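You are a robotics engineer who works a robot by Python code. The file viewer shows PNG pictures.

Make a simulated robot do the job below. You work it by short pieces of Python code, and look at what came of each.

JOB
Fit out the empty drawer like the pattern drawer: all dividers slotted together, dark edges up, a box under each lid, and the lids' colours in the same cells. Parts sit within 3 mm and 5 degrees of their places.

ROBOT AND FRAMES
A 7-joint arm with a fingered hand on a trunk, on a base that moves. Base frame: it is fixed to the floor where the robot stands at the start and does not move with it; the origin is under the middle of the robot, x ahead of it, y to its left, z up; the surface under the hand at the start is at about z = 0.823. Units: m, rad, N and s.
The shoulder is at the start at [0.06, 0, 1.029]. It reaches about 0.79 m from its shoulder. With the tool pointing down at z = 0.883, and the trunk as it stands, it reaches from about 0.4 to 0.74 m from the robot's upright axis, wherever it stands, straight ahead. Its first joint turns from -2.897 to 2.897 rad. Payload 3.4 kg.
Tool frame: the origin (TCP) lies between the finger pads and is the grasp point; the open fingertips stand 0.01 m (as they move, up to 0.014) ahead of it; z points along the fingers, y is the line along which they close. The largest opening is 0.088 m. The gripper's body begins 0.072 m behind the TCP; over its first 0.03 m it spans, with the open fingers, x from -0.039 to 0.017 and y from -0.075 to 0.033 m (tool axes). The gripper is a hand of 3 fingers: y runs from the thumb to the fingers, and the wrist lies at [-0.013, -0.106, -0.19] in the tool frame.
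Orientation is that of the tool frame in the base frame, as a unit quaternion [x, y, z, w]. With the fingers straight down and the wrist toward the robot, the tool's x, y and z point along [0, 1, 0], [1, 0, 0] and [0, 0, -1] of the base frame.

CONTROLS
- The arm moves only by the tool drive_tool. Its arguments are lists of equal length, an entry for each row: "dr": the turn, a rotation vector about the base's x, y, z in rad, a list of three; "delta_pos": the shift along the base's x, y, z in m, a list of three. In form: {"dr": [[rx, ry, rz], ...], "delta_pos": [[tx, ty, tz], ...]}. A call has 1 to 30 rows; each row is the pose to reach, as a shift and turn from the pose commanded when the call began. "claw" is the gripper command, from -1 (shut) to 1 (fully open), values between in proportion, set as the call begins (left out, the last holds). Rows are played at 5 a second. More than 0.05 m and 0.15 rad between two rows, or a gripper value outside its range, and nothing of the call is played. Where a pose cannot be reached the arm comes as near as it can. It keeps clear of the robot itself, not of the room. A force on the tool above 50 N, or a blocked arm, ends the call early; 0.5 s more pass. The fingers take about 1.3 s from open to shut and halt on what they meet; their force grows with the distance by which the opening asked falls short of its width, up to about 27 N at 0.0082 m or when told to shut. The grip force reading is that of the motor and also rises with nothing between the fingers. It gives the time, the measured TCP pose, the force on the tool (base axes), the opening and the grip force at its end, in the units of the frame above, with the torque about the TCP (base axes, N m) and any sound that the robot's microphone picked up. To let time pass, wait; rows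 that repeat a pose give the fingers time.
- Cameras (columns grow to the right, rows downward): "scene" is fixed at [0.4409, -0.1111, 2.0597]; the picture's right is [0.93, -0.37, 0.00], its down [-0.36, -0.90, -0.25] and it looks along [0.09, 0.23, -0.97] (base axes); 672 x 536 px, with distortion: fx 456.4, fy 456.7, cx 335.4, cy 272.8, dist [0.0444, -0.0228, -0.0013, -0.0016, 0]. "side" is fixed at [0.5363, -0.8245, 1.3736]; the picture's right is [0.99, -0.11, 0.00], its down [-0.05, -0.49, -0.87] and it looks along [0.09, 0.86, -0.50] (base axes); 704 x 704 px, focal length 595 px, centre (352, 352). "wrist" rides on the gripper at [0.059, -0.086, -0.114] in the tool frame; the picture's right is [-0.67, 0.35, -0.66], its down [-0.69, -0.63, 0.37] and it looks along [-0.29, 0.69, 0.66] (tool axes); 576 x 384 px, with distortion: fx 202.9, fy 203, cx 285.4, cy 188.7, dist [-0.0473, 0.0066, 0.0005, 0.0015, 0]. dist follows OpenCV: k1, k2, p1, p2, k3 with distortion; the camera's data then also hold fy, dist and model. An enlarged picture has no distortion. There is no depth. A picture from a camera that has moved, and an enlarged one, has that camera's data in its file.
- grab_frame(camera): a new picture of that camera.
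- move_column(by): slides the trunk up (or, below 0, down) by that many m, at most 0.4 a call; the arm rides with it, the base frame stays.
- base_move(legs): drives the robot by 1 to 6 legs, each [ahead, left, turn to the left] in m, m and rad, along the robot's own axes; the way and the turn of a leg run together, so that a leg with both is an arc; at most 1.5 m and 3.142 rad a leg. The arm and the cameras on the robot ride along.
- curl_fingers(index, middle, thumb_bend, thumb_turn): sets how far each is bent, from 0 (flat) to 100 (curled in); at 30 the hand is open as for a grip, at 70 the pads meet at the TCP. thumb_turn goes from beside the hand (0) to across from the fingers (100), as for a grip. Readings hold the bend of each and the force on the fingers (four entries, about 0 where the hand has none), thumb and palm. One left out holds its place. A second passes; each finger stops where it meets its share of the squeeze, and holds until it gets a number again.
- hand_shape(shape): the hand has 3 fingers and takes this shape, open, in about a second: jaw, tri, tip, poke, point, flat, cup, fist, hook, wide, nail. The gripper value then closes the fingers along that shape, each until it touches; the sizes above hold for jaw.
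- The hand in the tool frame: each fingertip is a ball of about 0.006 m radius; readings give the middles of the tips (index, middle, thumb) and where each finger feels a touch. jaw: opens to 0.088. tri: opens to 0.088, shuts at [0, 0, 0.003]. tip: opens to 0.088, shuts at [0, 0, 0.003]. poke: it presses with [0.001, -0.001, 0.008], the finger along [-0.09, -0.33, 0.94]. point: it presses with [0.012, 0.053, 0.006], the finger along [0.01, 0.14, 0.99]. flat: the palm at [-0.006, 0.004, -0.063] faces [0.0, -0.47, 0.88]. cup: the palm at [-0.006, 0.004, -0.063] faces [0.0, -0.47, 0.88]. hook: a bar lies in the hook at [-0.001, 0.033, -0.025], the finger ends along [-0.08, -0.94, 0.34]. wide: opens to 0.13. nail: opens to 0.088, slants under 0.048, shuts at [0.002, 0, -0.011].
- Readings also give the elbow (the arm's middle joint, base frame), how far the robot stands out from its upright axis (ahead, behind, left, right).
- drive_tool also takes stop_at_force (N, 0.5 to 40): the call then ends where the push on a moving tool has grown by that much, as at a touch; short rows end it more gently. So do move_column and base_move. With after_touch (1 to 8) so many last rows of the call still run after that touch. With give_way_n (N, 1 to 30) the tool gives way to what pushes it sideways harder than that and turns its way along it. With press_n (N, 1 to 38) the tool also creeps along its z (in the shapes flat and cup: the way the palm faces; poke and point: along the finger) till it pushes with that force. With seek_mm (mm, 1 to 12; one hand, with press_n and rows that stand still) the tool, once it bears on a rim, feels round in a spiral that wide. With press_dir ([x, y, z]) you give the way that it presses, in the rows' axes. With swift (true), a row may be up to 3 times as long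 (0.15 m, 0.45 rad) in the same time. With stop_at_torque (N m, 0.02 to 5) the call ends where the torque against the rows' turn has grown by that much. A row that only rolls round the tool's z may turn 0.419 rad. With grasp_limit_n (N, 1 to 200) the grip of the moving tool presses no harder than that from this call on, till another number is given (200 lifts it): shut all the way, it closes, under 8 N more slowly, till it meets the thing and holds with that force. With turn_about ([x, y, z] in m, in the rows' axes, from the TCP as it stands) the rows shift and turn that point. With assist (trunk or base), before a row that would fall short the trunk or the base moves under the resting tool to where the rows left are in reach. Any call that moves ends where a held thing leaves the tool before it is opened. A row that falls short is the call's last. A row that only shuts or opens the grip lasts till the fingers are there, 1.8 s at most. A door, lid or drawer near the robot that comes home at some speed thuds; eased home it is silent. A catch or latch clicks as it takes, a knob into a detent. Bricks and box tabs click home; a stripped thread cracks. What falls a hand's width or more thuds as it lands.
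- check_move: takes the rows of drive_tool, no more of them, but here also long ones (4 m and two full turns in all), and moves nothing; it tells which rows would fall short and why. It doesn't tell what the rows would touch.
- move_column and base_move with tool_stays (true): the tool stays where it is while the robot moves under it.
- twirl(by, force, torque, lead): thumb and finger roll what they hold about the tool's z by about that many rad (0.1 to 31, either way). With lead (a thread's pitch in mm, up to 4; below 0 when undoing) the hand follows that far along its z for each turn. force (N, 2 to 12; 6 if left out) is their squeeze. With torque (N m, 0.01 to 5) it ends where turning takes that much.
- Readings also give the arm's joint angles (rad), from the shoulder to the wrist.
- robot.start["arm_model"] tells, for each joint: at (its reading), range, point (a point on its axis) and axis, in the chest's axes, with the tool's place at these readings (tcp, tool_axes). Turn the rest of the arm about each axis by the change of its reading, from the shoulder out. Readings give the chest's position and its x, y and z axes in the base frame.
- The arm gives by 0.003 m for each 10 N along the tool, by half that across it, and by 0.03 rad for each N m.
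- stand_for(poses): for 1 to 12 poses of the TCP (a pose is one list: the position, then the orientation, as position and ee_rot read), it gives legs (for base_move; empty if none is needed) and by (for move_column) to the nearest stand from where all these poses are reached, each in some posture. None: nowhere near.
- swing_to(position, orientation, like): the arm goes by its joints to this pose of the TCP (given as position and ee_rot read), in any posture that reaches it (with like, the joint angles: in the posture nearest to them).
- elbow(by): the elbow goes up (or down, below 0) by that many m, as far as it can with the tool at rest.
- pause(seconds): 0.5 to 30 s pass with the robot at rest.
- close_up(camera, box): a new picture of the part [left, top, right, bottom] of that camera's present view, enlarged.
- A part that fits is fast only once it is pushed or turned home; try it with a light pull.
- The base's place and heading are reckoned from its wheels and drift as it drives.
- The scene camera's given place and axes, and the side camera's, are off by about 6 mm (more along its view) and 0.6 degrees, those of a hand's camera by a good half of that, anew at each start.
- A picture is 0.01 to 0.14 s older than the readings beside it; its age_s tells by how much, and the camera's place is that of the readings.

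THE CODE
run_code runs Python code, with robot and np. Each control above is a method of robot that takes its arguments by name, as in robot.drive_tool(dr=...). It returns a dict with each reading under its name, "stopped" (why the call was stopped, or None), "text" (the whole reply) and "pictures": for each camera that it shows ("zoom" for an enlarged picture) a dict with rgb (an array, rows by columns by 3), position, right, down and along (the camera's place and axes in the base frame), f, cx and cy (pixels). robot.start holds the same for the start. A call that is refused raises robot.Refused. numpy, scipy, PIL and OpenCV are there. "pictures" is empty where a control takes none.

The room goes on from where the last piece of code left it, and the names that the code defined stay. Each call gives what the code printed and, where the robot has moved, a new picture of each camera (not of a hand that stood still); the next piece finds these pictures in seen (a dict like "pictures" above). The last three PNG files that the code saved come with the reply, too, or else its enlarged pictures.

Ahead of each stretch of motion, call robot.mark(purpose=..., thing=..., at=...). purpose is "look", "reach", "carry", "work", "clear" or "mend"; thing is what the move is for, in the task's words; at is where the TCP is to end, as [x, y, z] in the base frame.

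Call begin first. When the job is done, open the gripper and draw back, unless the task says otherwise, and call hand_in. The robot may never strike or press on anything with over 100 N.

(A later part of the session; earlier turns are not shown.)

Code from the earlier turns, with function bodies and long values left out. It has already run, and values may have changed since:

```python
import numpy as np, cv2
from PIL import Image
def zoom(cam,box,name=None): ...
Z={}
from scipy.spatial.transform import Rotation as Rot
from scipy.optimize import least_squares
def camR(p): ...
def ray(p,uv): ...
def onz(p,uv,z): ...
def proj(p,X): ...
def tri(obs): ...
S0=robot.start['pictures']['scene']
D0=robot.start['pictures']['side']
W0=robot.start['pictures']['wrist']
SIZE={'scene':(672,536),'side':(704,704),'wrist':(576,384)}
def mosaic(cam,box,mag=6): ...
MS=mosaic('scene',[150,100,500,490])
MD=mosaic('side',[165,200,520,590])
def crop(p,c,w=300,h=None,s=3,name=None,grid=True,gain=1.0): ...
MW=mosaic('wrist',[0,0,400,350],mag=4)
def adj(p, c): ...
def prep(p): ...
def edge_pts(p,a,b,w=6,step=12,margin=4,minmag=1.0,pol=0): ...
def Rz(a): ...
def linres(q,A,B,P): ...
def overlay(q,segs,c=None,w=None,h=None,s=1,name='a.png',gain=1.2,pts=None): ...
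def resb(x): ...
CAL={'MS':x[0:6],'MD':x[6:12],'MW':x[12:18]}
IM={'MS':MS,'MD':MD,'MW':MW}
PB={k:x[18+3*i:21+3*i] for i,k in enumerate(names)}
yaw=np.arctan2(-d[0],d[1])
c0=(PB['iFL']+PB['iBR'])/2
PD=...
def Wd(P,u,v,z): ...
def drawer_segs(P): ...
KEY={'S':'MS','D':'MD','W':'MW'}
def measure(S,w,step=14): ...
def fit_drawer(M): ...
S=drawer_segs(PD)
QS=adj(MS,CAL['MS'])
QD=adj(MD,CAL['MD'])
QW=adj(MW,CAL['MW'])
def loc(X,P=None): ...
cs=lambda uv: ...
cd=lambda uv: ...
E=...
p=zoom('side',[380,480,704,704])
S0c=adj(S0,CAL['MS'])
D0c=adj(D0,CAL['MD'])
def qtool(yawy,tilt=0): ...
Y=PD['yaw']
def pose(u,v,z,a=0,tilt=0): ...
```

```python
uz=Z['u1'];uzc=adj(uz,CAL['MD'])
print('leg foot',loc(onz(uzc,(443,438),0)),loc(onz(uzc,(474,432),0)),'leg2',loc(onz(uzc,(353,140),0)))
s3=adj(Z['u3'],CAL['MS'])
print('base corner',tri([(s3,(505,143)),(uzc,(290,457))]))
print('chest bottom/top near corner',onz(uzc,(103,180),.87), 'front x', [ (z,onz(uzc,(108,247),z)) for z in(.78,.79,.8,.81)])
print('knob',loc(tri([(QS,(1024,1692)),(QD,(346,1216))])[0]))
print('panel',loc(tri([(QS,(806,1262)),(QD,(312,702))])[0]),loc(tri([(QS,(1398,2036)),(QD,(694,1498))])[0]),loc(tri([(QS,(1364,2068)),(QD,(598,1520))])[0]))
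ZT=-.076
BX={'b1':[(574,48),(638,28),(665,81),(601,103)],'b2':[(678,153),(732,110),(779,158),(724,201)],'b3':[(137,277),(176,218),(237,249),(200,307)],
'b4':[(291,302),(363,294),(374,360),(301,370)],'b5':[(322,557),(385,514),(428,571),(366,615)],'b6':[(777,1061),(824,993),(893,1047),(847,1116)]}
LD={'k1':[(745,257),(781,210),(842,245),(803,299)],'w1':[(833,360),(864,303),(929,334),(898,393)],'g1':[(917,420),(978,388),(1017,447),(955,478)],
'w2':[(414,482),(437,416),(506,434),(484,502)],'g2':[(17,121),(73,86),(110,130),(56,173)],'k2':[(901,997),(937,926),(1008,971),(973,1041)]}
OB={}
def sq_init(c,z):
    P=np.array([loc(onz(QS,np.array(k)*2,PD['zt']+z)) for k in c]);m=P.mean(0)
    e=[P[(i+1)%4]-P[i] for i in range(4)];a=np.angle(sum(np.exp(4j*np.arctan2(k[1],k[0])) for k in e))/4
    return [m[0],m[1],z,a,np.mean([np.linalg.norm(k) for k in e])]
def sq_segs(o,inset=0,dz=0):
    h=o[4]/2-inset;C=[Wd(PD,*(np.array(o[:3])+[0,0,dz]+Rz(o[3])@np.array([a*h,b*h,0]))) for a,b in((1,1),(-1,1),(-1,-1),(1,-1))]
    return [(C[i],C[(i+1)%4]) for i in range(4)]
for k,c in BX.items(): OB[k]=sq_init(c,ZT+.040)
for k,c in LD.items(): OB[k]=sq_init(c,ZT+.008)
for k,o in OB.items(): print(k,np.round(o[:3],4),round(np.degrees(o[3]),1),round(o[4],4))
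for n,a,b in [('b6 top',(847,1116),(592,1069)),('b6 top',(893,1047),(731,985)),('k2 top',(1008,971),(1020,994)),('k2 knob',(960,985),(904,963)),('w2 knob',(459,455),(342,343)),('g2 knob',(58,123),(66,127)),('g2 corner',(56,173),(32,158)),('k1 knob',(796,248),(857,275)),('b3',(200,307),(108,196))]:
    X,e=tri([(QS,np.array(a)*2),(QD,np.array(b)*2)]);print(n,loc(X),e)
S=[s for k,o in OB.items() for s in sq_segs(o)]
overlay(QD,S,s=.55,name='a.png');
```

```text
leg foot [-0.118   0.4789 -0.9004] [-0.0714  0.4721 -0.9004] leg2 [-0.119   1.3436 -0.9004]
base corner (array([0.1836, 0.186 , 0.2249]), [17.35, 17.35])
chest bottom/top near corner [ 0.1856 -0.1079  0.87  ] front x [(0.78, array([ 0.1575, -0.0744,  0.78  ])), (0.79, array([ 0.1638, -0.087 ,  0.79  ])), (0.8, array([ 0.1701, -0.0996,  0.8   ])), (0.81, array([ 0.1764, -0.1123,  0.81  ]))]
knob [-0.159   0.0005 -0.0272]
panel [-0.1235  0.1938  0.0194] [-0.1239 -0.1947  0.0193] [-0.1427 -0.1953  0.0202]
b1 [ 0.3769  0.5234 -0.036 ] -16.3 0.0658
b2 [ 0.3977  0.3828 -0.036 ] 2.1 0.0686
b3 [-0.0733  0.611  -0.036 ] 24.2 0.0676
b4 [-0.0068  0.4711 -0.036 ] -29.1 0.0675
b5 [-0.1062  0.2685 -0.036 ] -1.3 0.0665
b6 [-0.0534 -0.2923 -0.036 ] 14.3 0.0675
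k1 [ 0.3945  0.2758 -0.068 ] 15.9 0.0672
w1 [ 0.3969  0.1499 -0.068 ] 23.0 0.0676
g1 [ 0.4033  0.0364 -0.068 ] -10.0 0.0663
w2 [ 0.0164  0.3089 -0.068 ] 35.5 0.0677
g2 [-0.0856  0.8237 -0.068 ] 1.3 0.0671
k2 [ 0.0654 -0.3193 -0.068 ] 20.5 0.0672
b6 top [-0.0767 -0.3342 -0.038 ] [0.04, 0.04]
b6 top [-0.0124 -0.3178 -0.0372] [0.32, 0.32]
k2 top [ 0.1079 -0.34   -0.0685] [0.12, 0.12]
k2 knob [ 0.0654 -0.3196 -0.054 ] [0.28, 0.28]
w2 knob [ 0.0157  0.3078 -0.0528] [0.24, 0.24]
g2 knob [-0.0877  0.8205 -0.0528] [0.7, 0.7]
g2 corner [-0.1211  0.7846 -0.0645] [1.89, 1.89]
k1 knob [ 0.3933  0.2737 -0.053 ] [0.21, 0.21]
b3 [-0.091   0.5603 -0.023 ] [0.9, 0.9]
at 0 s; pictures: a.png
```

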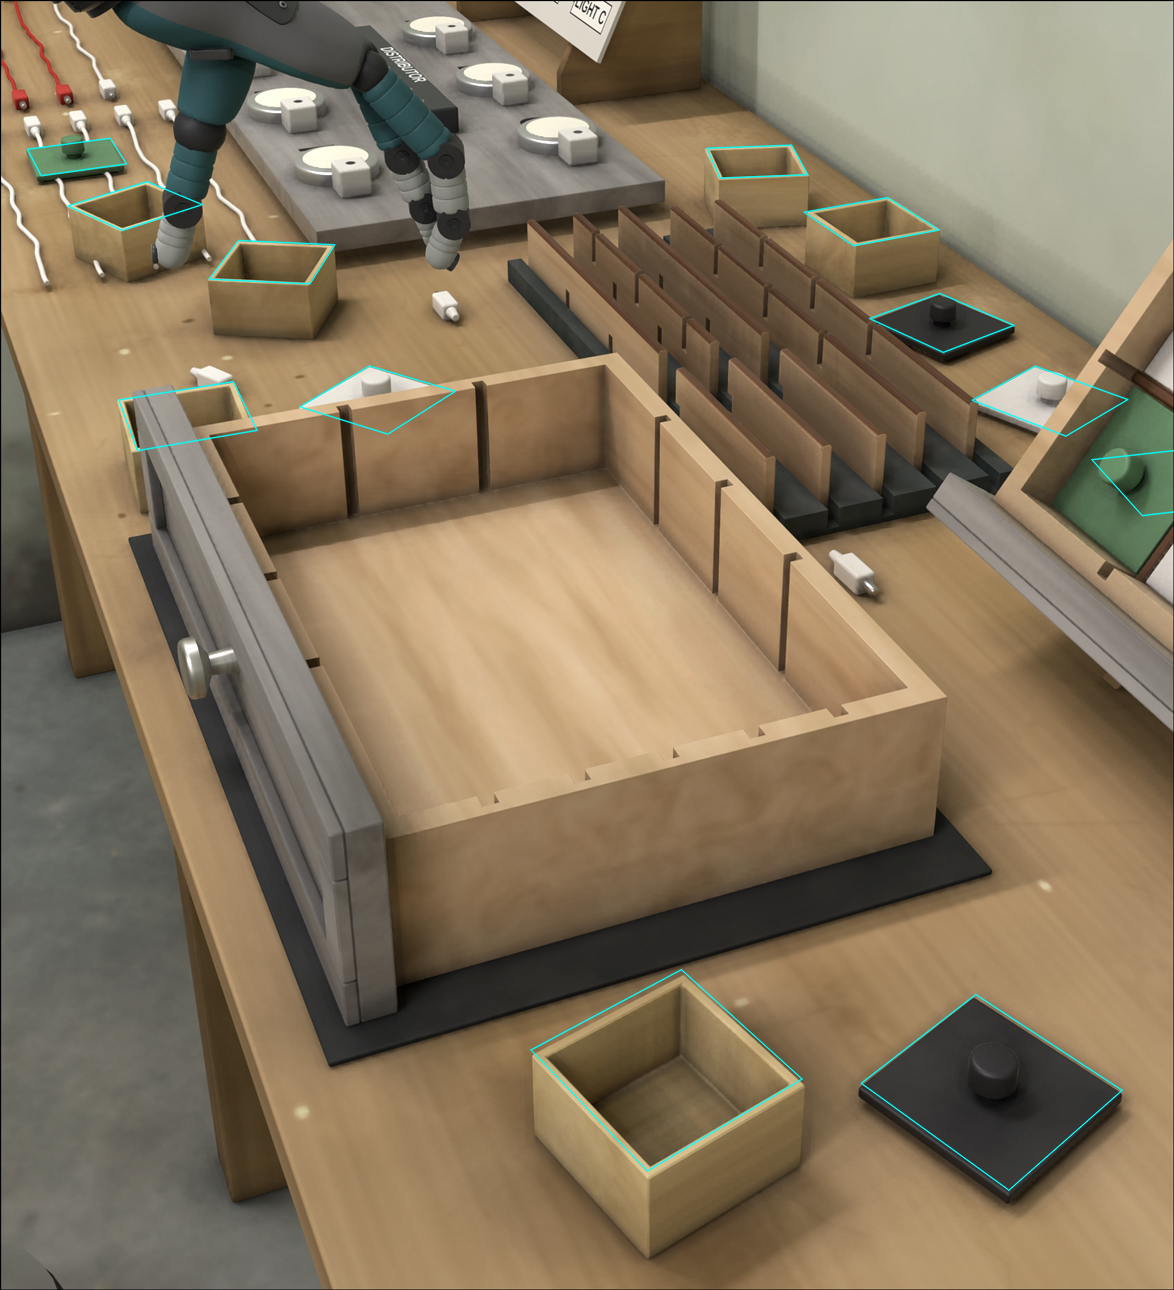

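```python
def fit_model(segf,x0,views,ws=(7,4,3),prior=None,step=12,verbose=True,sig=.5,minmag=1.0):
    # segf(x)-> list of (A,B,viewnames or None[,pol]); views: dict name->picture
    x=np.array(x0,float)
    for w in ws:
        M=[]
        for i,s in enumerate(segf(x)):
            for k,q in views.items():
                if s[2] is None or k in s[2]:
                    if min((s[0]-q['position'])@q['along'],(s[1]-q['position'])@q['along'])<.01: continue
                    a,b=proj(q,[s[0],s[1]]);P=edge_pts(q,a,b,w=w*q.get('ws',1),step=step,minmag=minmag)
                    if len(P): M.append((k,i,P))
        def res(y):
            S=segf(y);r=[linres(views[k],S[i][0],S[i][1],P)/sig for k,i,P in M]
            if prior is not None: r.append((y-np.array(x0))/prior)
            return np.concatenate(r)
        s=least_squares(res,x,loss='cauchy',x_scale=1e-3);x=s.x
    if verbose: print('  n',len(s.fun),'med px',round(np.median(np.abs(s.fun))*sig,2),'inl',round(np.mean(np.abs(s.fun)<2),2))
    fit_model.M=M;fit_model.sol=s
    return x
for q,k in((QS,'MS'),(QD,'MD'),(QW,'MW')): q['g']=IM[k]['g']
for k,o in OB.items():
    vis=['S','D'] if k in('b1','b2','b4','b6','k1','k2','g2') else ['S']
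    if k[0]=='b':
        f=lambda x:[(a,b,vis) for a,b in sq_segs(x[:5])]+[(a,b,vis) for a,b in sq_segs(x[:5],inset=x[5])]
        x0=list(o)+[.003];x0[2]=-.0375;x0[4]=.067
        x=fit_model(f,x0,{'S':QS,'D':QD},ws=(4,3,2.5),prior=np.array([.01,.01,.003 if len(vis)>1 else 1e-5,.1,.003,.001]),verbose=False)
    else:
        f=lambda x:[(a,b,vis) for a,b in sq_segs(x[:5])]
        x0=list(o);x0[2]=-.069
        x=fit_model(f,x0,{'S':QS,'D':QD},ws=(4,3,2.5),prior=np.array([.01,.01,.003 if len(vis)>1 else 1e-5,.1,.003]),verbose=False)
    OB[k]=list(x[:5]);print(k,x[:3],round(np.degrees(x[3]),1),x[4:],round(np.median(np.abs(fit_model.sol.fun))*.5,2))
AM=robot.start['arm_model']
Q0=np.array(AM['at']);AX=np.array(AM['axis']);AX/=np.linalg.norm(AX,axis=1)[:,None];PT=np.array(AM['point']);RNG=np.array(AM['range'])
TR0=np.array(AM['tool_axes']).T;TP0=np.array(AM['tcp'])
def fk(q,pts=False):
    R=np.eye(3);t=np.zeros(3);L=[];A=[]
    for i in range(7):
        L.append(R@PT[i]+t);A.append(R@AX[i])
        Ri=Rot.from_rotvec(AX[i]*(q[i]-Q0[i])).as_matrix();t=R@(PT[i]-Ri@PT[i])+t;R=R@Ri
    if pts: return R@TP0+t,R@TR0,np.array(L),np.array(A)
    return R@TP0+t,R@TR0
def ik(p,Rm,q0,it=80):
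    q=np.array(q0,float)
    for _ in range(it):
        P,R,L,A=fk(q,True);e=np.r_[p-P,.3*Rot.from_matrix(Rm@R.T).as_rotvec()]
        if np.linalg.norm(e)<1e-5: break
        J=np.r_[np.cross(A,P-L).T,.3*A.T]
        dq=J.T@np.linalg.solve(J@J.T+1e-4*np.eye(6),e);dq*=min(1,.3/np.abs(dq).max())
        q=np.clip(q+dq,RNG[:,0]+.02,RNG[:,1]-.02)
    return q,np.linalg.norm(e)
print(fk(Q0,True)[2])
for q4 in(.04,.2,.4,2.3,2.56):
    q=Q0.copy();q[3]=q4;L=fk(q,True)[2];print(q4,np.linalg.norm(L[5]-L[1]))
```

```text
b1 [ 0.3768  0.5234 -0.0367] -15.7 [0.0681 0.0038] 0.15
b2 [ 0.3966  0.3838 -0.0369] 2.2 [0.0683 0.0038] 0.23
b3 [-0.0734  0.6124 -0.0375] 23.4 [0.068  0.0036] 0.07
b4 [-0.0078  0.4717 -0.037 ] -29.2 [0.0681 0.0036] 0.14
b5 [-0.1072  0.2694 -0.0375] -3.1 [0.0682 0.0037] 0.15
b6 [-0.0536 -0.2932 -0.0376] 14.1 [0.0684 0.0038] 0.11
k1 [ 0.3942  0.2743 -0.0689] 16.7 [0.0681] 0.2
w1 [ 0.3973  0.1499 -0.069 ] 23.3 [0.0683] 0.08
g1 [ 0.403   0.0363 -0.069 ] -10.7 [0.0681] 0.06
w2 [ 0.0158  0.3086 -0.069 ] 34.7 [0.0683] 0.08
g2 [-0.0873  0.8237 -0.0686] -0.8 [0.0681] 0.17
k2 [ 0.0653 -0.3196 -0.0694] 21.0 [0.0673] 0.31
[[ 0.0604 -0.0003 -0.1532]
 [ 0.0604 -0.0004  0.0003]
 [ 0.063  -0.001   0.0784]
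 [ 0.1002 -0.0166  0.2594]
 [ 0.1939 -0.0591  0.281 ]
 [ 0.3846 -0.1461  0.2548]
 [ 0.4267 -0.1461  0.1989]]
0.04 0.5722998815783789
0.2 0.5750511034094047
0.4 0.5733566082075798
2.3 0.29932543452349547
2.56 0.23435092711069033
at 0 s; pictures: none, as the robot has not moved
```

```python
def L2W(u,v,z): return Wd(PD,u,v,z)
def Rt(a=0,tilt=0): return qtool(PD['yaw']+a,tilt)
def rows_between(p0,R0,way,step=.04,rstep=.12):
    dp=[];dr=[];p,R=np.array(p0),R0
    for p1,R1 in way:
        rv=(R1*R.inv()).as_rotvec();n=max(1,int(np.ceil(max(np.linalg.norm(p1-p)/step,np.linalg.norm(rv)/rstep))))
        for i in range(1,n+1):
            dp.append((p+(p1-p)*i/n-p0).tolist());dr.append((Rot.from_rotvec(rv*i/n)*R*R0.inv()).as_rotvec().tolist())
        p,R=np.array(p1),R1
    return dp,dr
st=robot.start
def virt(ub,vb,items,hd=0):
    # poses as they would lie for a robot standing at (ub,vb), shown to the robot where it stands now
    Rb=Rot.from_rotvec([0,0,PD['yaw']+hd]);pb=L2W(ub,vb,0);pb[2]=0
    way=[(Rb.inv().apply(L2W(*k[:3])-pb)+[.0002,.001,0],Rb.inv()*Rt(*k[3:])) for k in items]
    dp,dr=rows_between(np.array(st['position']),Rot.from_quat(st['ee_rot']),way,step=.25,rstep=.6)
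    return robot.check_move(dr=dr,delta_pos=dp)['text']
h=np.pi/2
print(virt(-.39,.21,[(.307,.268,.04),(.307,.268,-.04),(.307,.268,.06),(.038,0,.06),(.038,0,-.032),(.038,0,.05),(.273,.268,.04),(.273,.268,.06),(-.038,0,.06),(-.038,0,-.032)]))
print(virt(-.39,.21,[(.239,.34,.04),(.239,.34,-.04),(.239,.34,.06),(0,.096,.06,-h),(0,.096,-.032,-h),(0,.096,.06,-h),(.172,.34,.04),(0,-.056,.06,-h),(0,-.056,-.032,-h)]))
print(virt(-.39,.21,[(.239,.34,.04),(.239,.34,-.04),(.239,.34,.06),(0,.096,.06,h),(0,.096,-.032,h),(0,.096,.06,h),(.172,.34,.04),(0,-.056,.06,h),(0,-.056,-.032,h)]))
print(virt(-.39,.21,[(.239,.14,.04),(.239,.14,-.04),(.239,.14,.06),(-.076,-.112,.06),(-.076,-.112,-.032),(.076,-.112,.06),(.076,-.112,-.032)]))
```

```text
every row is in reach
fingertips at the last pose, as now bent (base frame): [[0.401, -0.204, 0.866], [0.402, -0.218, 0.865], [0.302, -0.209, 0.867]]
every row is in reach
fingertips at the last pose, as now bent (base frame): [[0.395, -0.314, 0.866], [0.381, -0.315, 0.865], [0.39, -0.215, 0.867]]
every row is in reach
fingertips at the last pose, as now bent (base frame): [[0.385, -0.216, 0.866], [0.399, -0.215, 0.865], [0.39, -0.315, 0.867]]
every row is in reach
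fingertips at the last pose, as now bent (base frame): [[0.515, -0.316, 0.866], [0.516, -0.33, 0.865], [0.416, -0.321, 0.867]]
at 0 s; pictures: scene, wrist, side
```

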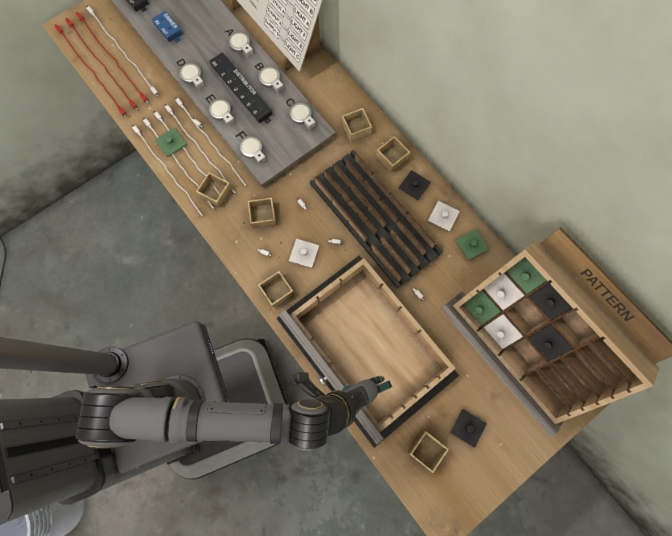

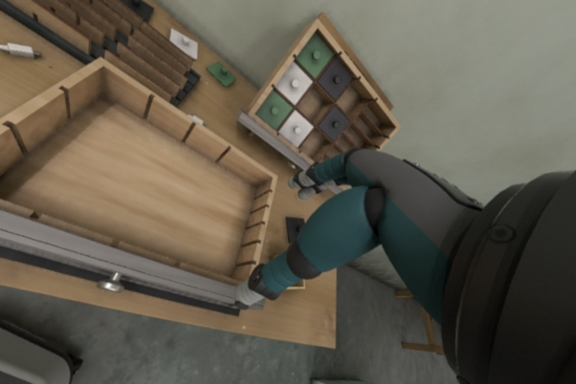

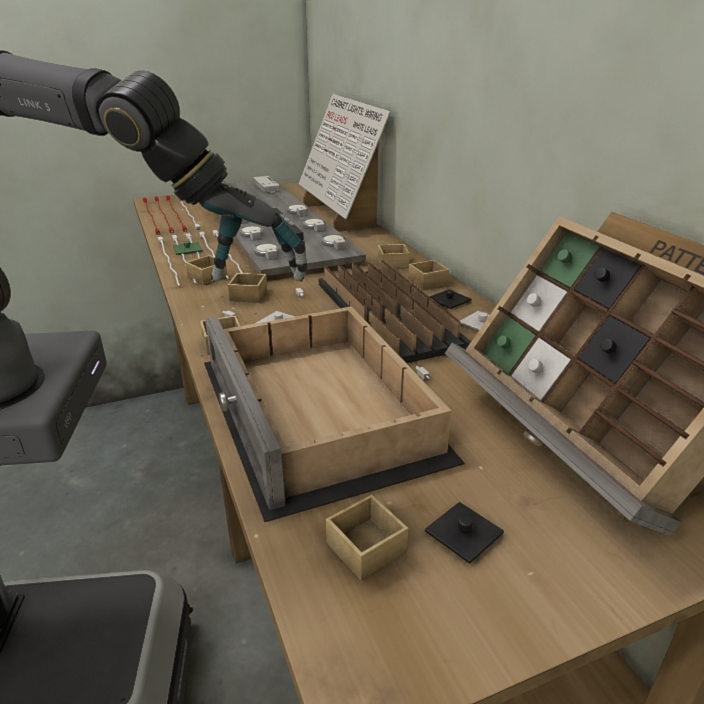

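```python
DV={}
def dframe(x):  # x: u,v,z of top centre (drawer frame), yaw, pitch (about t), roll (about s). local axes: t,s,h
    R=Rz(x[3])@Rot.from_rotvec([x[4],0,0]).as_matrix()@Rot.from_rotvec([0,x[5],0]).as_matrix()
    return lambda t,s,h: Wd(PD,*(np.array(x[:3])+R@np.array([t,s,h])))
def rack_segs(x,top,bot,short=False):
    F=dframe(np.r_[x[:3],x[3],0,x[4]]);L,T,nw,nd=x[5:9];n=x[9:];S=[];c=.001
    S+=[(F(-T/2,-L/2,-.003),F(-T/2,-L/2,-.022),['D','S']),(F(T/2,-L/2,-.003),F(T/2,-L/2,-.022),['D','S']),(F(-T/2,L/2,-.003),F(-T/2,L/2,-.018),['D','S'])]
    S+=[(F(-T/2+c,L/2,0),F(T/2-c,L/2,0),['D','S']),(F(-T/2+c,-L/2,0),F(T/2-c,-L/2,0),['D','S'])]
    e=[-L/2]+[k for i in range(top) for k in(n[i]-nw/2,n[i]+nw/2)]+[L/2]
    for i in range(top+1):
        S.append((F(T/2,e[2*i],-c),F(T/2,e[2*i+1],-c),['S']));S.append((F(T/2-c,e[2*i],0),F(T/2-c,e[2*i+1],0),['D']))
    for i in range(top):
        for sg in(1,-1): S.append((F(-T/2,n[i]+sg*nw/2,-.003),F(-T/2,n[i]+sg*nw/2,-nd),['D','S']))
        S.append((F(-T/2,n[i]-nw/2,-nd),F(-T/2,n[i]+nw/2,-nd),['D','S']))
    for i in range(top,top+bot):
        for sg in(1,-1): S.append((F(-T/2,n[i]+sg*nw/2,-.023),F(-T/2,n[i]+sg*nw/2,-.031),['D','S']))
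    return S
INI={'L5':(.3068,.268,.343,[-.056,.02,.096],[]),'L4':(.2731,.268,.343,[-.056,.02,.096],[]),'C3':(.2392,.3403,.227,[],[-.038,.038]),'C2':(.2056,.3404,.227,[-.076,0,.076],[-.038,.038]),'C1':(.1716,.3404,.227,[],[-.038,.038]),
'S3':(.2396,.1415,.119,[],[]),'S2':(.2056,.1415,.119,[],[]),'S1':(.1717,.1415,.119,[],[])}
AS=[]
for k,(u,v,L,tp,bt) in INI.items():
    x0=[u,v,-.028,0,0,L,.006,.008,.0225]+tp+bt
    f=lambda x:rack_segs(x,len(tp),len(bt))
    x=fit_model(f,x0,{'S':QS,'D':QD},ws=(3,2.5,2),prior=np.array([.002,.002,.002,.01,.03]+[.002]*(len(x0)-5)),step=8,verbose=False)
    DV[k]=x;print(k,np.round(x*1000,2),round(np.median(np.abs(fit_model.sol.fun))*.5,2));AS+=f(x)
overlay(QD,[s[:2] for s in AS if 'D' in s[2]],(1380,680),960,700,1.4,'a.png',gain=1.4);
```

```text
L5 [307.45 269.08 -27.7    0.31   6.36 344.74   5.78   6.11  23.16 -55.63  20.25  96.09] 0.12
L4 [273.72 269.5  -27.93   1.02  10.27 344.45   5.6    6.13  23.11 -55.51  20.26  96.13] 0.15
C3 [239.44 341.29 -27.26   2.24   6.3  228.48   5.4    6.38  22.5  -37.69  37.91] 0.2
C2 [205.47 341.19 -27.23   1.48   6.84 228.56   5.65   6.05  23.45 -75.6    0.05  75.55 -37.78  37.7 ] 0.15
C1 [171.53 341.25 -27.11   1.96   6.01 228.27   5.61   6.2   22.5  -37.83  37.85] 0.19
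S3 [240.2  142.81 -28.08   0.04   2.34 120.61   5.33   8.    22.5 ] 0.05
S2 [206.06 142.37 -27.66   0.8    7.08 120.16   5.51   8.    22.5 ] 0.08
S1 [172.08 142.58 -27.52   0.13   0.86 120.56   5.55   8.    22.5 ] 0.09
at 0 s; pictures: a.png
```

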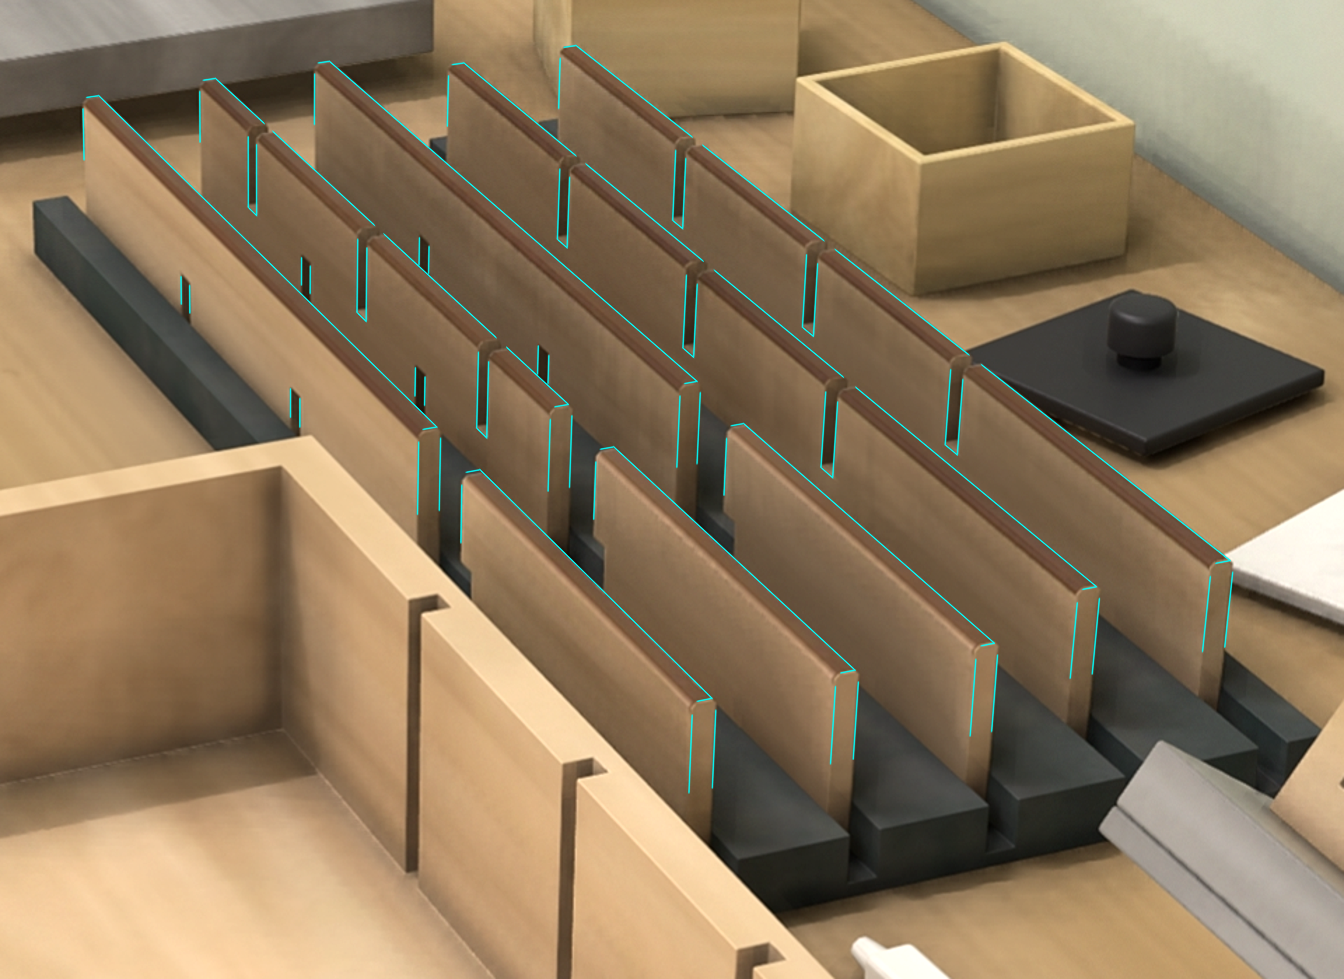

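```python
ST=robot.start;LOG=[]
def upd(r):
    global ST
    ST=r;LOG.append({k:v for k,v in r.items() if k not in('pictures','text')});return r
def show(r=None):
    r=r or ST
    print('t',r['time_s'],'stop',r['stopped'],'pos',r['position'],'F',r['contact_force'],'T',r['wrist_torque'],'open',r['opening'],'grip',r['grasp_force'])
def cur(): return np.array(ST['position'],float),Rot.from_quat(ST['ee_rot'])
def claw_for(w): return float(np.clip(-1+2*w/.088,-1,1))
def plan(way,vmax=.042,wmax=.125,blend=.03,ramp=2.0,p0=None,R0=None):
    # way: [(p,R),...] in the reported frame -> smooth rows with rounded corners
    if p0 is None: p0,R0=cur()
    P=[p0]+[np.array(w[0],float) for w in way];Rs=[R0]+[w[1] for w in way]
    V=np.array([np.r_[p-p0,(R*R0.inv()).as_rotvec()] for p,R in zip(P,Rs)])
    cost=lambda d:np.maximum(np.linalg.norm(d[...,:3],axis=-1)/vmax,np.linalg.norm(d[...,3:],axis=-1)/wmax)
    D=[V[0]]
    for i in range(1,len(V)-1):
        a,b=V[i-1]-V[i],V[i+1]-V[i];bl=blend[i-1] if np.ndim(blend) else blend
        ka=min(.5,bl/max(np.linalg.norm(a[:3]),1e-6));kb=min(.5,bl/max(np.linalg.norm(b[:3]),1e-6))
        for t in np.linspace(0,1,12): D.append(V[i]+(1-t)**2*ka*a+t*t*kb*b)
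    D.append(V[-1]);D=np.array(D);s=np.r_[0,np.cumsum(cost(np.diff(D,axis=0))+1e-9)]
    n=max(2,int(np.ceil(s[-1]+ramp)));t=(np.arange(n)+.5);v=np.minimum(1,np.minimum(t,n-t)/min(ramp,n/2));c=np.cumsum(v);c*=s[-1]/c[-1]
    rows=np.stack([np.interp(c,s,D[:,k]) for k in range(6)],1);return rows
def play(rows,claw=None,check=True,**kw):
    rows=np.array(rows,float);assert len(rows)<=30,len(rows)
    a=dict(dr=rows[:,3:].tolist(),delta_pos=rows[:,:3].tolist())
    if check:
        t=robot.check_move(**a)['text']
        if not t.startswith('every row'): raise RuntimeError(t)
    if claw is not None: a['claw']=claw
    return upd(robot.drive_tool(**a,**kw))
def mark(purpose,thing,at): robot.mark(purpose=purpose,thing=thing,at=[round(float(k),4) for k in at])
def base_leg(ub,vb,hd=0,cur_world=None):
    x,y,th=cur_world if cur_world is not None else ST['robot x, y, heading']
    d=Rz(-th)[:2,:2]@(L2W(ub,vb,0)[:2]-[x,y]);t=PD['yaw']+hd-th
    Vm=np.eye(2) if abs(t)<1e-6 else np.array([[np.sin(t),-(1-np.cos(t))],[1-np.cos(t),np.sin(t)]])/t
    a=np.linalg.solve(Vm,d);return [float(a[0]),float(a[1]),float(t)]
leg=base_leg(-.39,.21);print(leg)
mark('reach','long divider',L2W(.3074,.267,.01))
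r=upd(robot.base_move(legs=[leg]));print(r['text'])
x,y,th=r['robot x, y, heading'];print(loc([x,y,0]),th-PD['yaw'])
```

```text
[0.1411247151904287, 0.036938146131146356, 0.2853495806191611]
time_s: 1.6
position: [0.6393, 0.0659, 1.0916]
ee_rot: [0.6, 0.8, 0.0, 0.001]
contact_force: [0.4, 0.0, 0.3]
wrist_torque: [0.01, 0.02, -0.01]
opening: 0.0876
grasp_force: 0.1
shape: jaw
bend: [30.0, 30.0, 30.0, 97.0]
finger forces: [0.0, 0.0, 0.0, 0.1, 0.0, 0.0]
fingertips: [[0.0053, 0.049, 0.0019], [-0.0082, 0.0492, 0.0034], [0.0002, -0.0503, 0.001]]
joint angles: [0.23, 0.033, -0.197, 1.663, 0.339, 0.873, -0.567]
elbow: [0.2293, 0.0671, 1.2878]
trunk travel left (down, up): [-0.502, 0.088]
robot x, y, heading: [0.1377, 0.0584, 0.285]
stands out: [0.554, 0.255, 0.272, 0.276]
chest position: [0.1328, 0.0556, 1.0281]
chest axes: [[0.9598, 0.2807, 0.0002], [-0.2807, 0.9598, -0.0004], [-0.0003, 0.0003, 1.0]]
[-0.3881  0.2104 -0.9004] 0.0006504193808388736
at 2 s; pictures: scene, wrist, side
```

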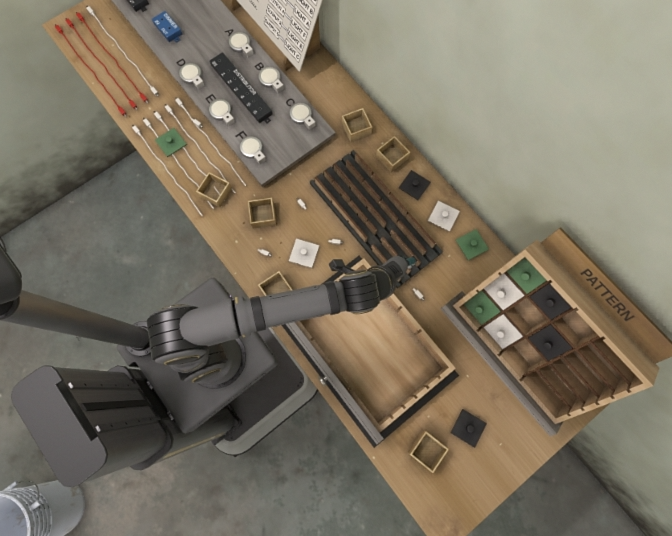

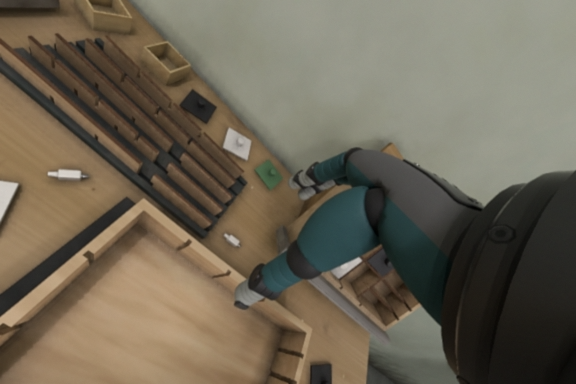

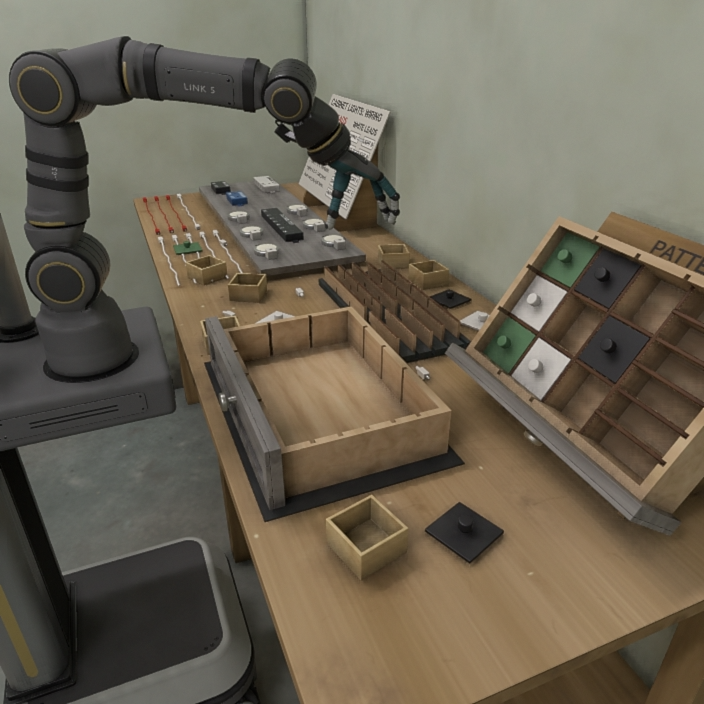

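```python
def pose4(q): T=np.eye(4);T[:3,:3]=camR(q).T;T[:3,3]=q['position'];return T
def withpose(p,T):
    q=dict(p);q['position']=T[:3,3].copy();q['right'],q['down'],q['along']=T[:3,0].copy(),T[:3,1].copy(),T[:3,2].copy();return q
def se3(x): T=np.eye(4);T[:3,:3]=Rot.from_rotvec(x[3:]).as_matrix();T[:3,3]=x[:3];return T
def vec(T): return np.r_[T[:3,3],Rot.from_matrix(T[:3,:3]).as_rotvec()]
MOUNT=np.linalg.inv(pose4(MW))@pose4(QW);DRIFT=np.eye(4)
def wcam(p): prep(p);return withpose(p,DRIFT@pose4(p)@MOUNT)
def fit_cam(q,segs,ws=(12,6,3),step=14,prior=(.01,.02),minmag=1.5):
    prep(q);c=np.zeros(6)
    for w in ws:
        qq=adj(q,c);M=[]
        for A,B in segs:
            if min((A-qq['position'])@qq['along'],(B-qq['position'])@qq['along'])<.02: continue
            a,b=proj(qq,[A,B])
            if np.abs([a,b]).max()>2e4: continue
            P=edge_pts(qq,a,b,w=w,step=step,minmag=minmag)
            if len(P): M.append((A,B,P))
        def res(y):
            q2=adj(q,y);return np.concatenate([linres(q2,A,B,P)/(.5*max(1,w/4)) for A,B,P in M]+[y[:3]/prior[0],y[3:]/prior[1]])
        s=least_squares(res,c,loss='cauchy',x_scale=1e-3);c=s.x
    print('  cam fit n',len(s.fun),'med',round(np.median(np.abs(s.fun))*.5,2),'inl',round(np.mean(np.abs(s.fun)<2),2),'corr',c)
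    return adj(q,c)
def top_segs(): return [(s[1],s[2]) for s in drawer_segs(PD) if s[0][:2] in('oB','oL','oR','iB','iF','iL','iR') or s[0][:3] in('gBv','gLv','gLt','gLe','gBt','gBe')]
W1=mosaic('wrist',[0,0,384,384],mag=4)
q=wcam(W1)
SG=top_segs()+[s for k in('b1','b2','k1','w1','g1') for s in sq_segs(OB[k])]
overlay(q,SG,s=.7,name='a.png');
```

```text
at 2 s; pictures: a.png
```

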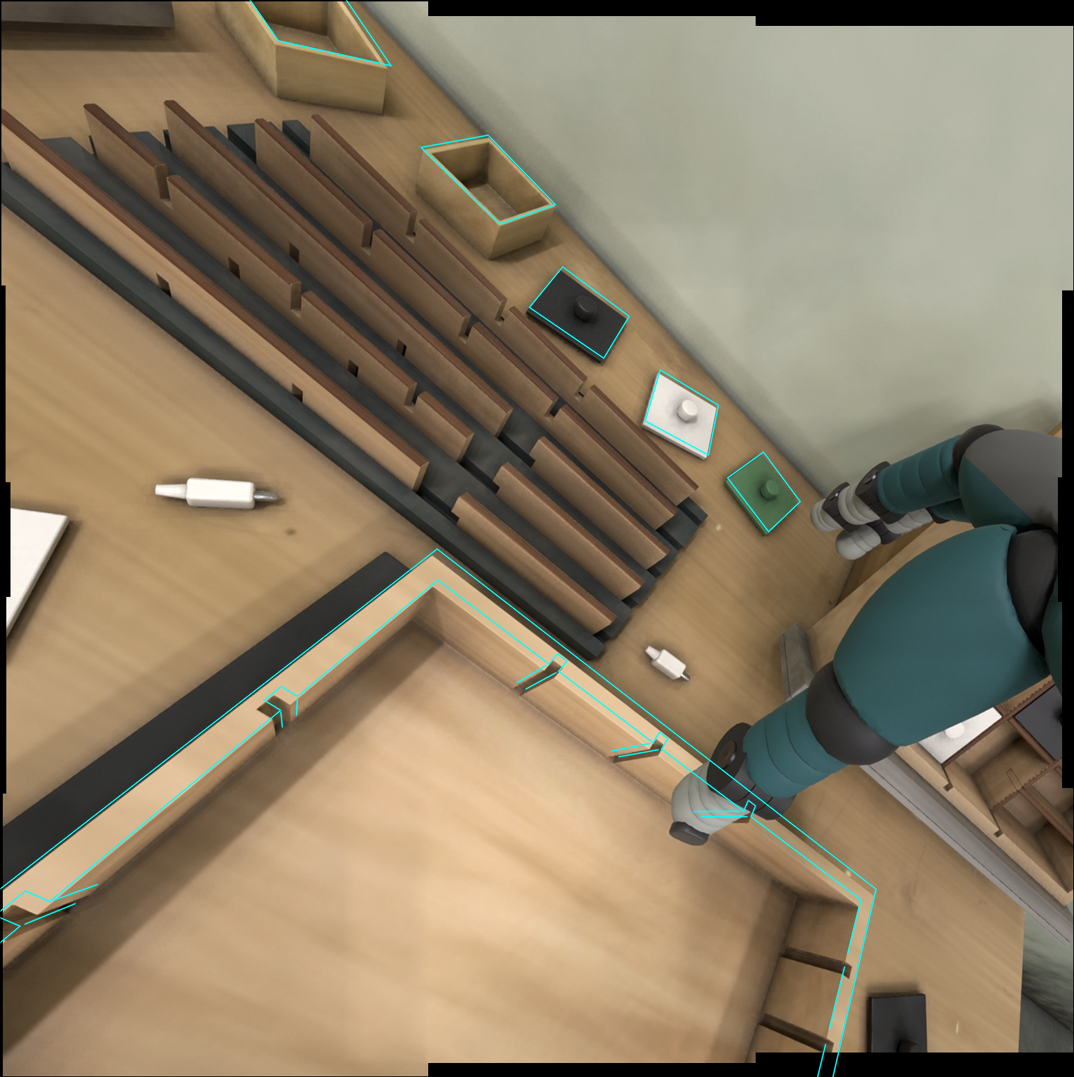

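```python
def toolT(r=None):
    r=r or ST;T=np.eye(4);T[:3,:3]=Rot.from_quat(r['ee_rot']).as_matrix();T[:3,3]=r['position'];return T
q1=fit_cam(adj(q,np.r_[Rz(PD['yaw'])@[.004,0,0],0,0,0]),SG,ws=(14,8,4,3))
overlay(q1,SG,s=.7,name='a.png')
HE=[(pose4(MW),pose4(QW),0),(pose4(W1),pose4(q1),1)]
Dn=pose4(q1)@np.linalg.inv(pose4(W1)@MOUNT);print(vec(Dn));print('TCP shift',(Dn@toolT())[:3,3]-toolT()[:3,3])
print(np.linalg.inv(toolT())@pose4(W1));print(np.linalg.inv(toolT(robot.start))@pose4(MW))
```

```text
cam fit n 367 med 0.12 inl 0.98 corr [-0.0009  0.0005  0.0009  0.0005 -0.0011  0.0012]
[ 0.0044  0.0015  0.0003  0.0005 -0.0011  0.0012]
TCP shift [0.0031 0.0018 0.001 ]
[[-0.6703 -0.685  -0.2854  0.0595]
 [ 0.3483 -0.63    0.6941 -0.0864]
 [-0.6553  0.3659  0.6609 -0.1152]
 [ 0.      0.      0.      1.    ]]
[[-0.6699 -0.6853 -0.2856  0.0596]
 [ 0.347  -0.6291  0.6955 -0.0857]
 [-0.6564  0.3668  0.6593 -0.1146]
 [ 0.      0.      0.      1.    ]]
at 2 s; pictures: a.png
```

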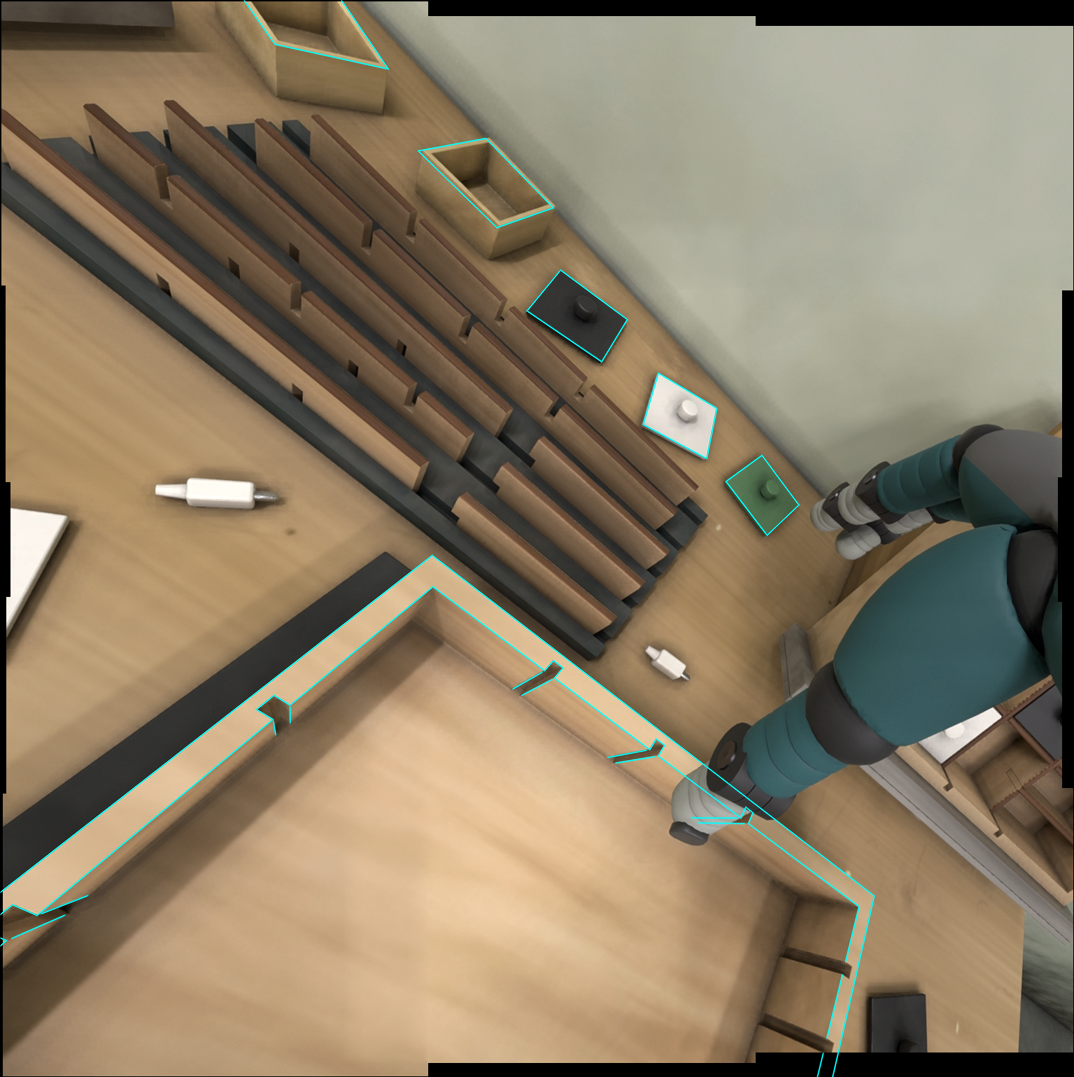

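```python
def set_drift(Dn,about):
    global DRIFT
    yw=Rot.from_matrix(Dn[:3,:3]).as_rotvec()[2];D=np.eye(4);D[:3,:3]=Rz(yw);D[:3,3]=(Dn@np.r_[about,1])[:3]-Rz(yw)@about;DRIFT=D
set_drift(Dn,toolT()[:3,3])
def G(u,v,z,a=0,tilt=0):
    Di=np.linalg.inv(DRIFT);return (Di@np.r_[L2W(u,v,z),1])[:3],Rot.from_matrix(Di[:3,:3])*Rt(a,tilt)
def where(r=None):
    T=DRIFT@toolT(r);return loc(T[:3,3]),(Rot.from_rotvec([0,0,-PD['yaw']])*Rot.from_matrix(T[:3,:3])*qtool(0).inv()).as_rotvec()
rows=plan([G(.3074,.267,.06),G(.3074,.267,.0)],blend=.06)
mark('reach','long divider',G(.3074,.267,-.04)[0])
r=play(rows,claw=claw_for(.018));print(len(rows));print(r['text']);print(where())
def cz(cam,X,half=None,mag=6):
    # enlarged picture round the world point X, with corrected camera data
    W,H=SIZE[cam]
    if cam=='wrist': base=wcam_now()
    else: base=S0c if cam=='scene' else D0c
    uv=proj(base,X)[0]
    if half is None:
        tw,th=int(W/mag),int(H/mag);l=int(np.clip(uv[0]-tw/2,0,W-tw));t=int(np.clip(uv[1]-th/2,0,H-th))
        p=robot.close_up(camera=cam,box=[l,t,l+tw,t+th])['pictures']['zoom']
    else: p=mosaic(cam,[max(0,uv[0]-half),max(0,uv[1]-half),min(W,uv[0]+half),min(H,uv[1]+half)],mag)
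    prep(p)
    return wcam(p) if cam=='wrist' else adj(p,CAL['MS' if cam=='scene' else 'MD'])
CT=np.linalg.inv(toolT(robot.start))@pose4(MW)
def wcam_now(): return withpose(W0,DRIFT@toolT()@CT@MOUNT)
def tipsW(): return (DRIFT@toolT()@np.c_[np.array(ST['fingertips']),np.ones(3)].T).T[:,:3]
def circ(q,X,r):
    d=X-q['position'];d/=np.linalg.norm(d);a=np.cross(d,[0,0,1.]) if abs(d[2])<.99 else np.cross(d,[1.,0,0]);a/=np.linalg.norm(a);b=np.cross(d,a)
    P=[X+r*(a*np.cos(t)+b*np.sin(t)) for t in np.linspace(0,2*np.pi,25)];return list(zip(P[:-1],P[1:]))
tc=(DRIFT@toolT())[:3,3]
for cam,n,mg in(('side','a.png',6),('scene','b.png',6),('wrist','c.png',3)):
    q=cz(cam,tc+[0,0,.01],mag=mg);Z['h1'+cam]=q
    overlay(q,[s for X in tipsW() for s in circ(q,X,.006)]+[s[:2] for s in rack_segs(DV['L5'],3,0)],s=1.6,name=n,gain=1.4)
```

```text
11
time_s: 4.3
position: [0.7871, 0.3052, 0.8995]
ee_rot: [0.6, 0.8, 0.0, 0.001]
contact_force: [0.1, -0.7, 0.0]
wrist_torque: [0.0, 0.03, 0.01]
opening: 0.0164
grasp_force: 0.1
shape: jaw
bend: [62.0, 61.0, 63.0, 100.0]
finger forces: [0.0, 0.1, 0.0, 0.0, 0.0, 0.0]
fingertips: [[0.0045, 0.015, 0.0038], [-0.0091, 0.0148, 0.0036], [-0.0008, -0.016, 0.0033]]
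joint angles: [-0.154, 0.934, -0.143, 0.969, 0.091, 0.602, 0.049]
elbow: [0.4006, 0.1644, 1.1548]
joints allow a turn about the tool's z of: [0.698, -0.698]
trunk travel left (down, up): [-0.502, 0.088]
robot x, y, heading: [0.1376, 0.0583, 0.285]
stands out: [0.746, 0.255, 0.272, 0.276]
chest position: [0.133, 0.0559, 1.0282]
chest axes: [[0.9599, 0.2804, -0.0002], [-0.2804, 0.9599, -0.0007], [0.0, 0.0007, 1.0]]
(array([0.3078, 0.2661, 0.0002]), array([-0.0016, -0.0012,  0.0006]))
at 4 s; pictures: scene, wrist, side, a.png, b.png, c.png
```

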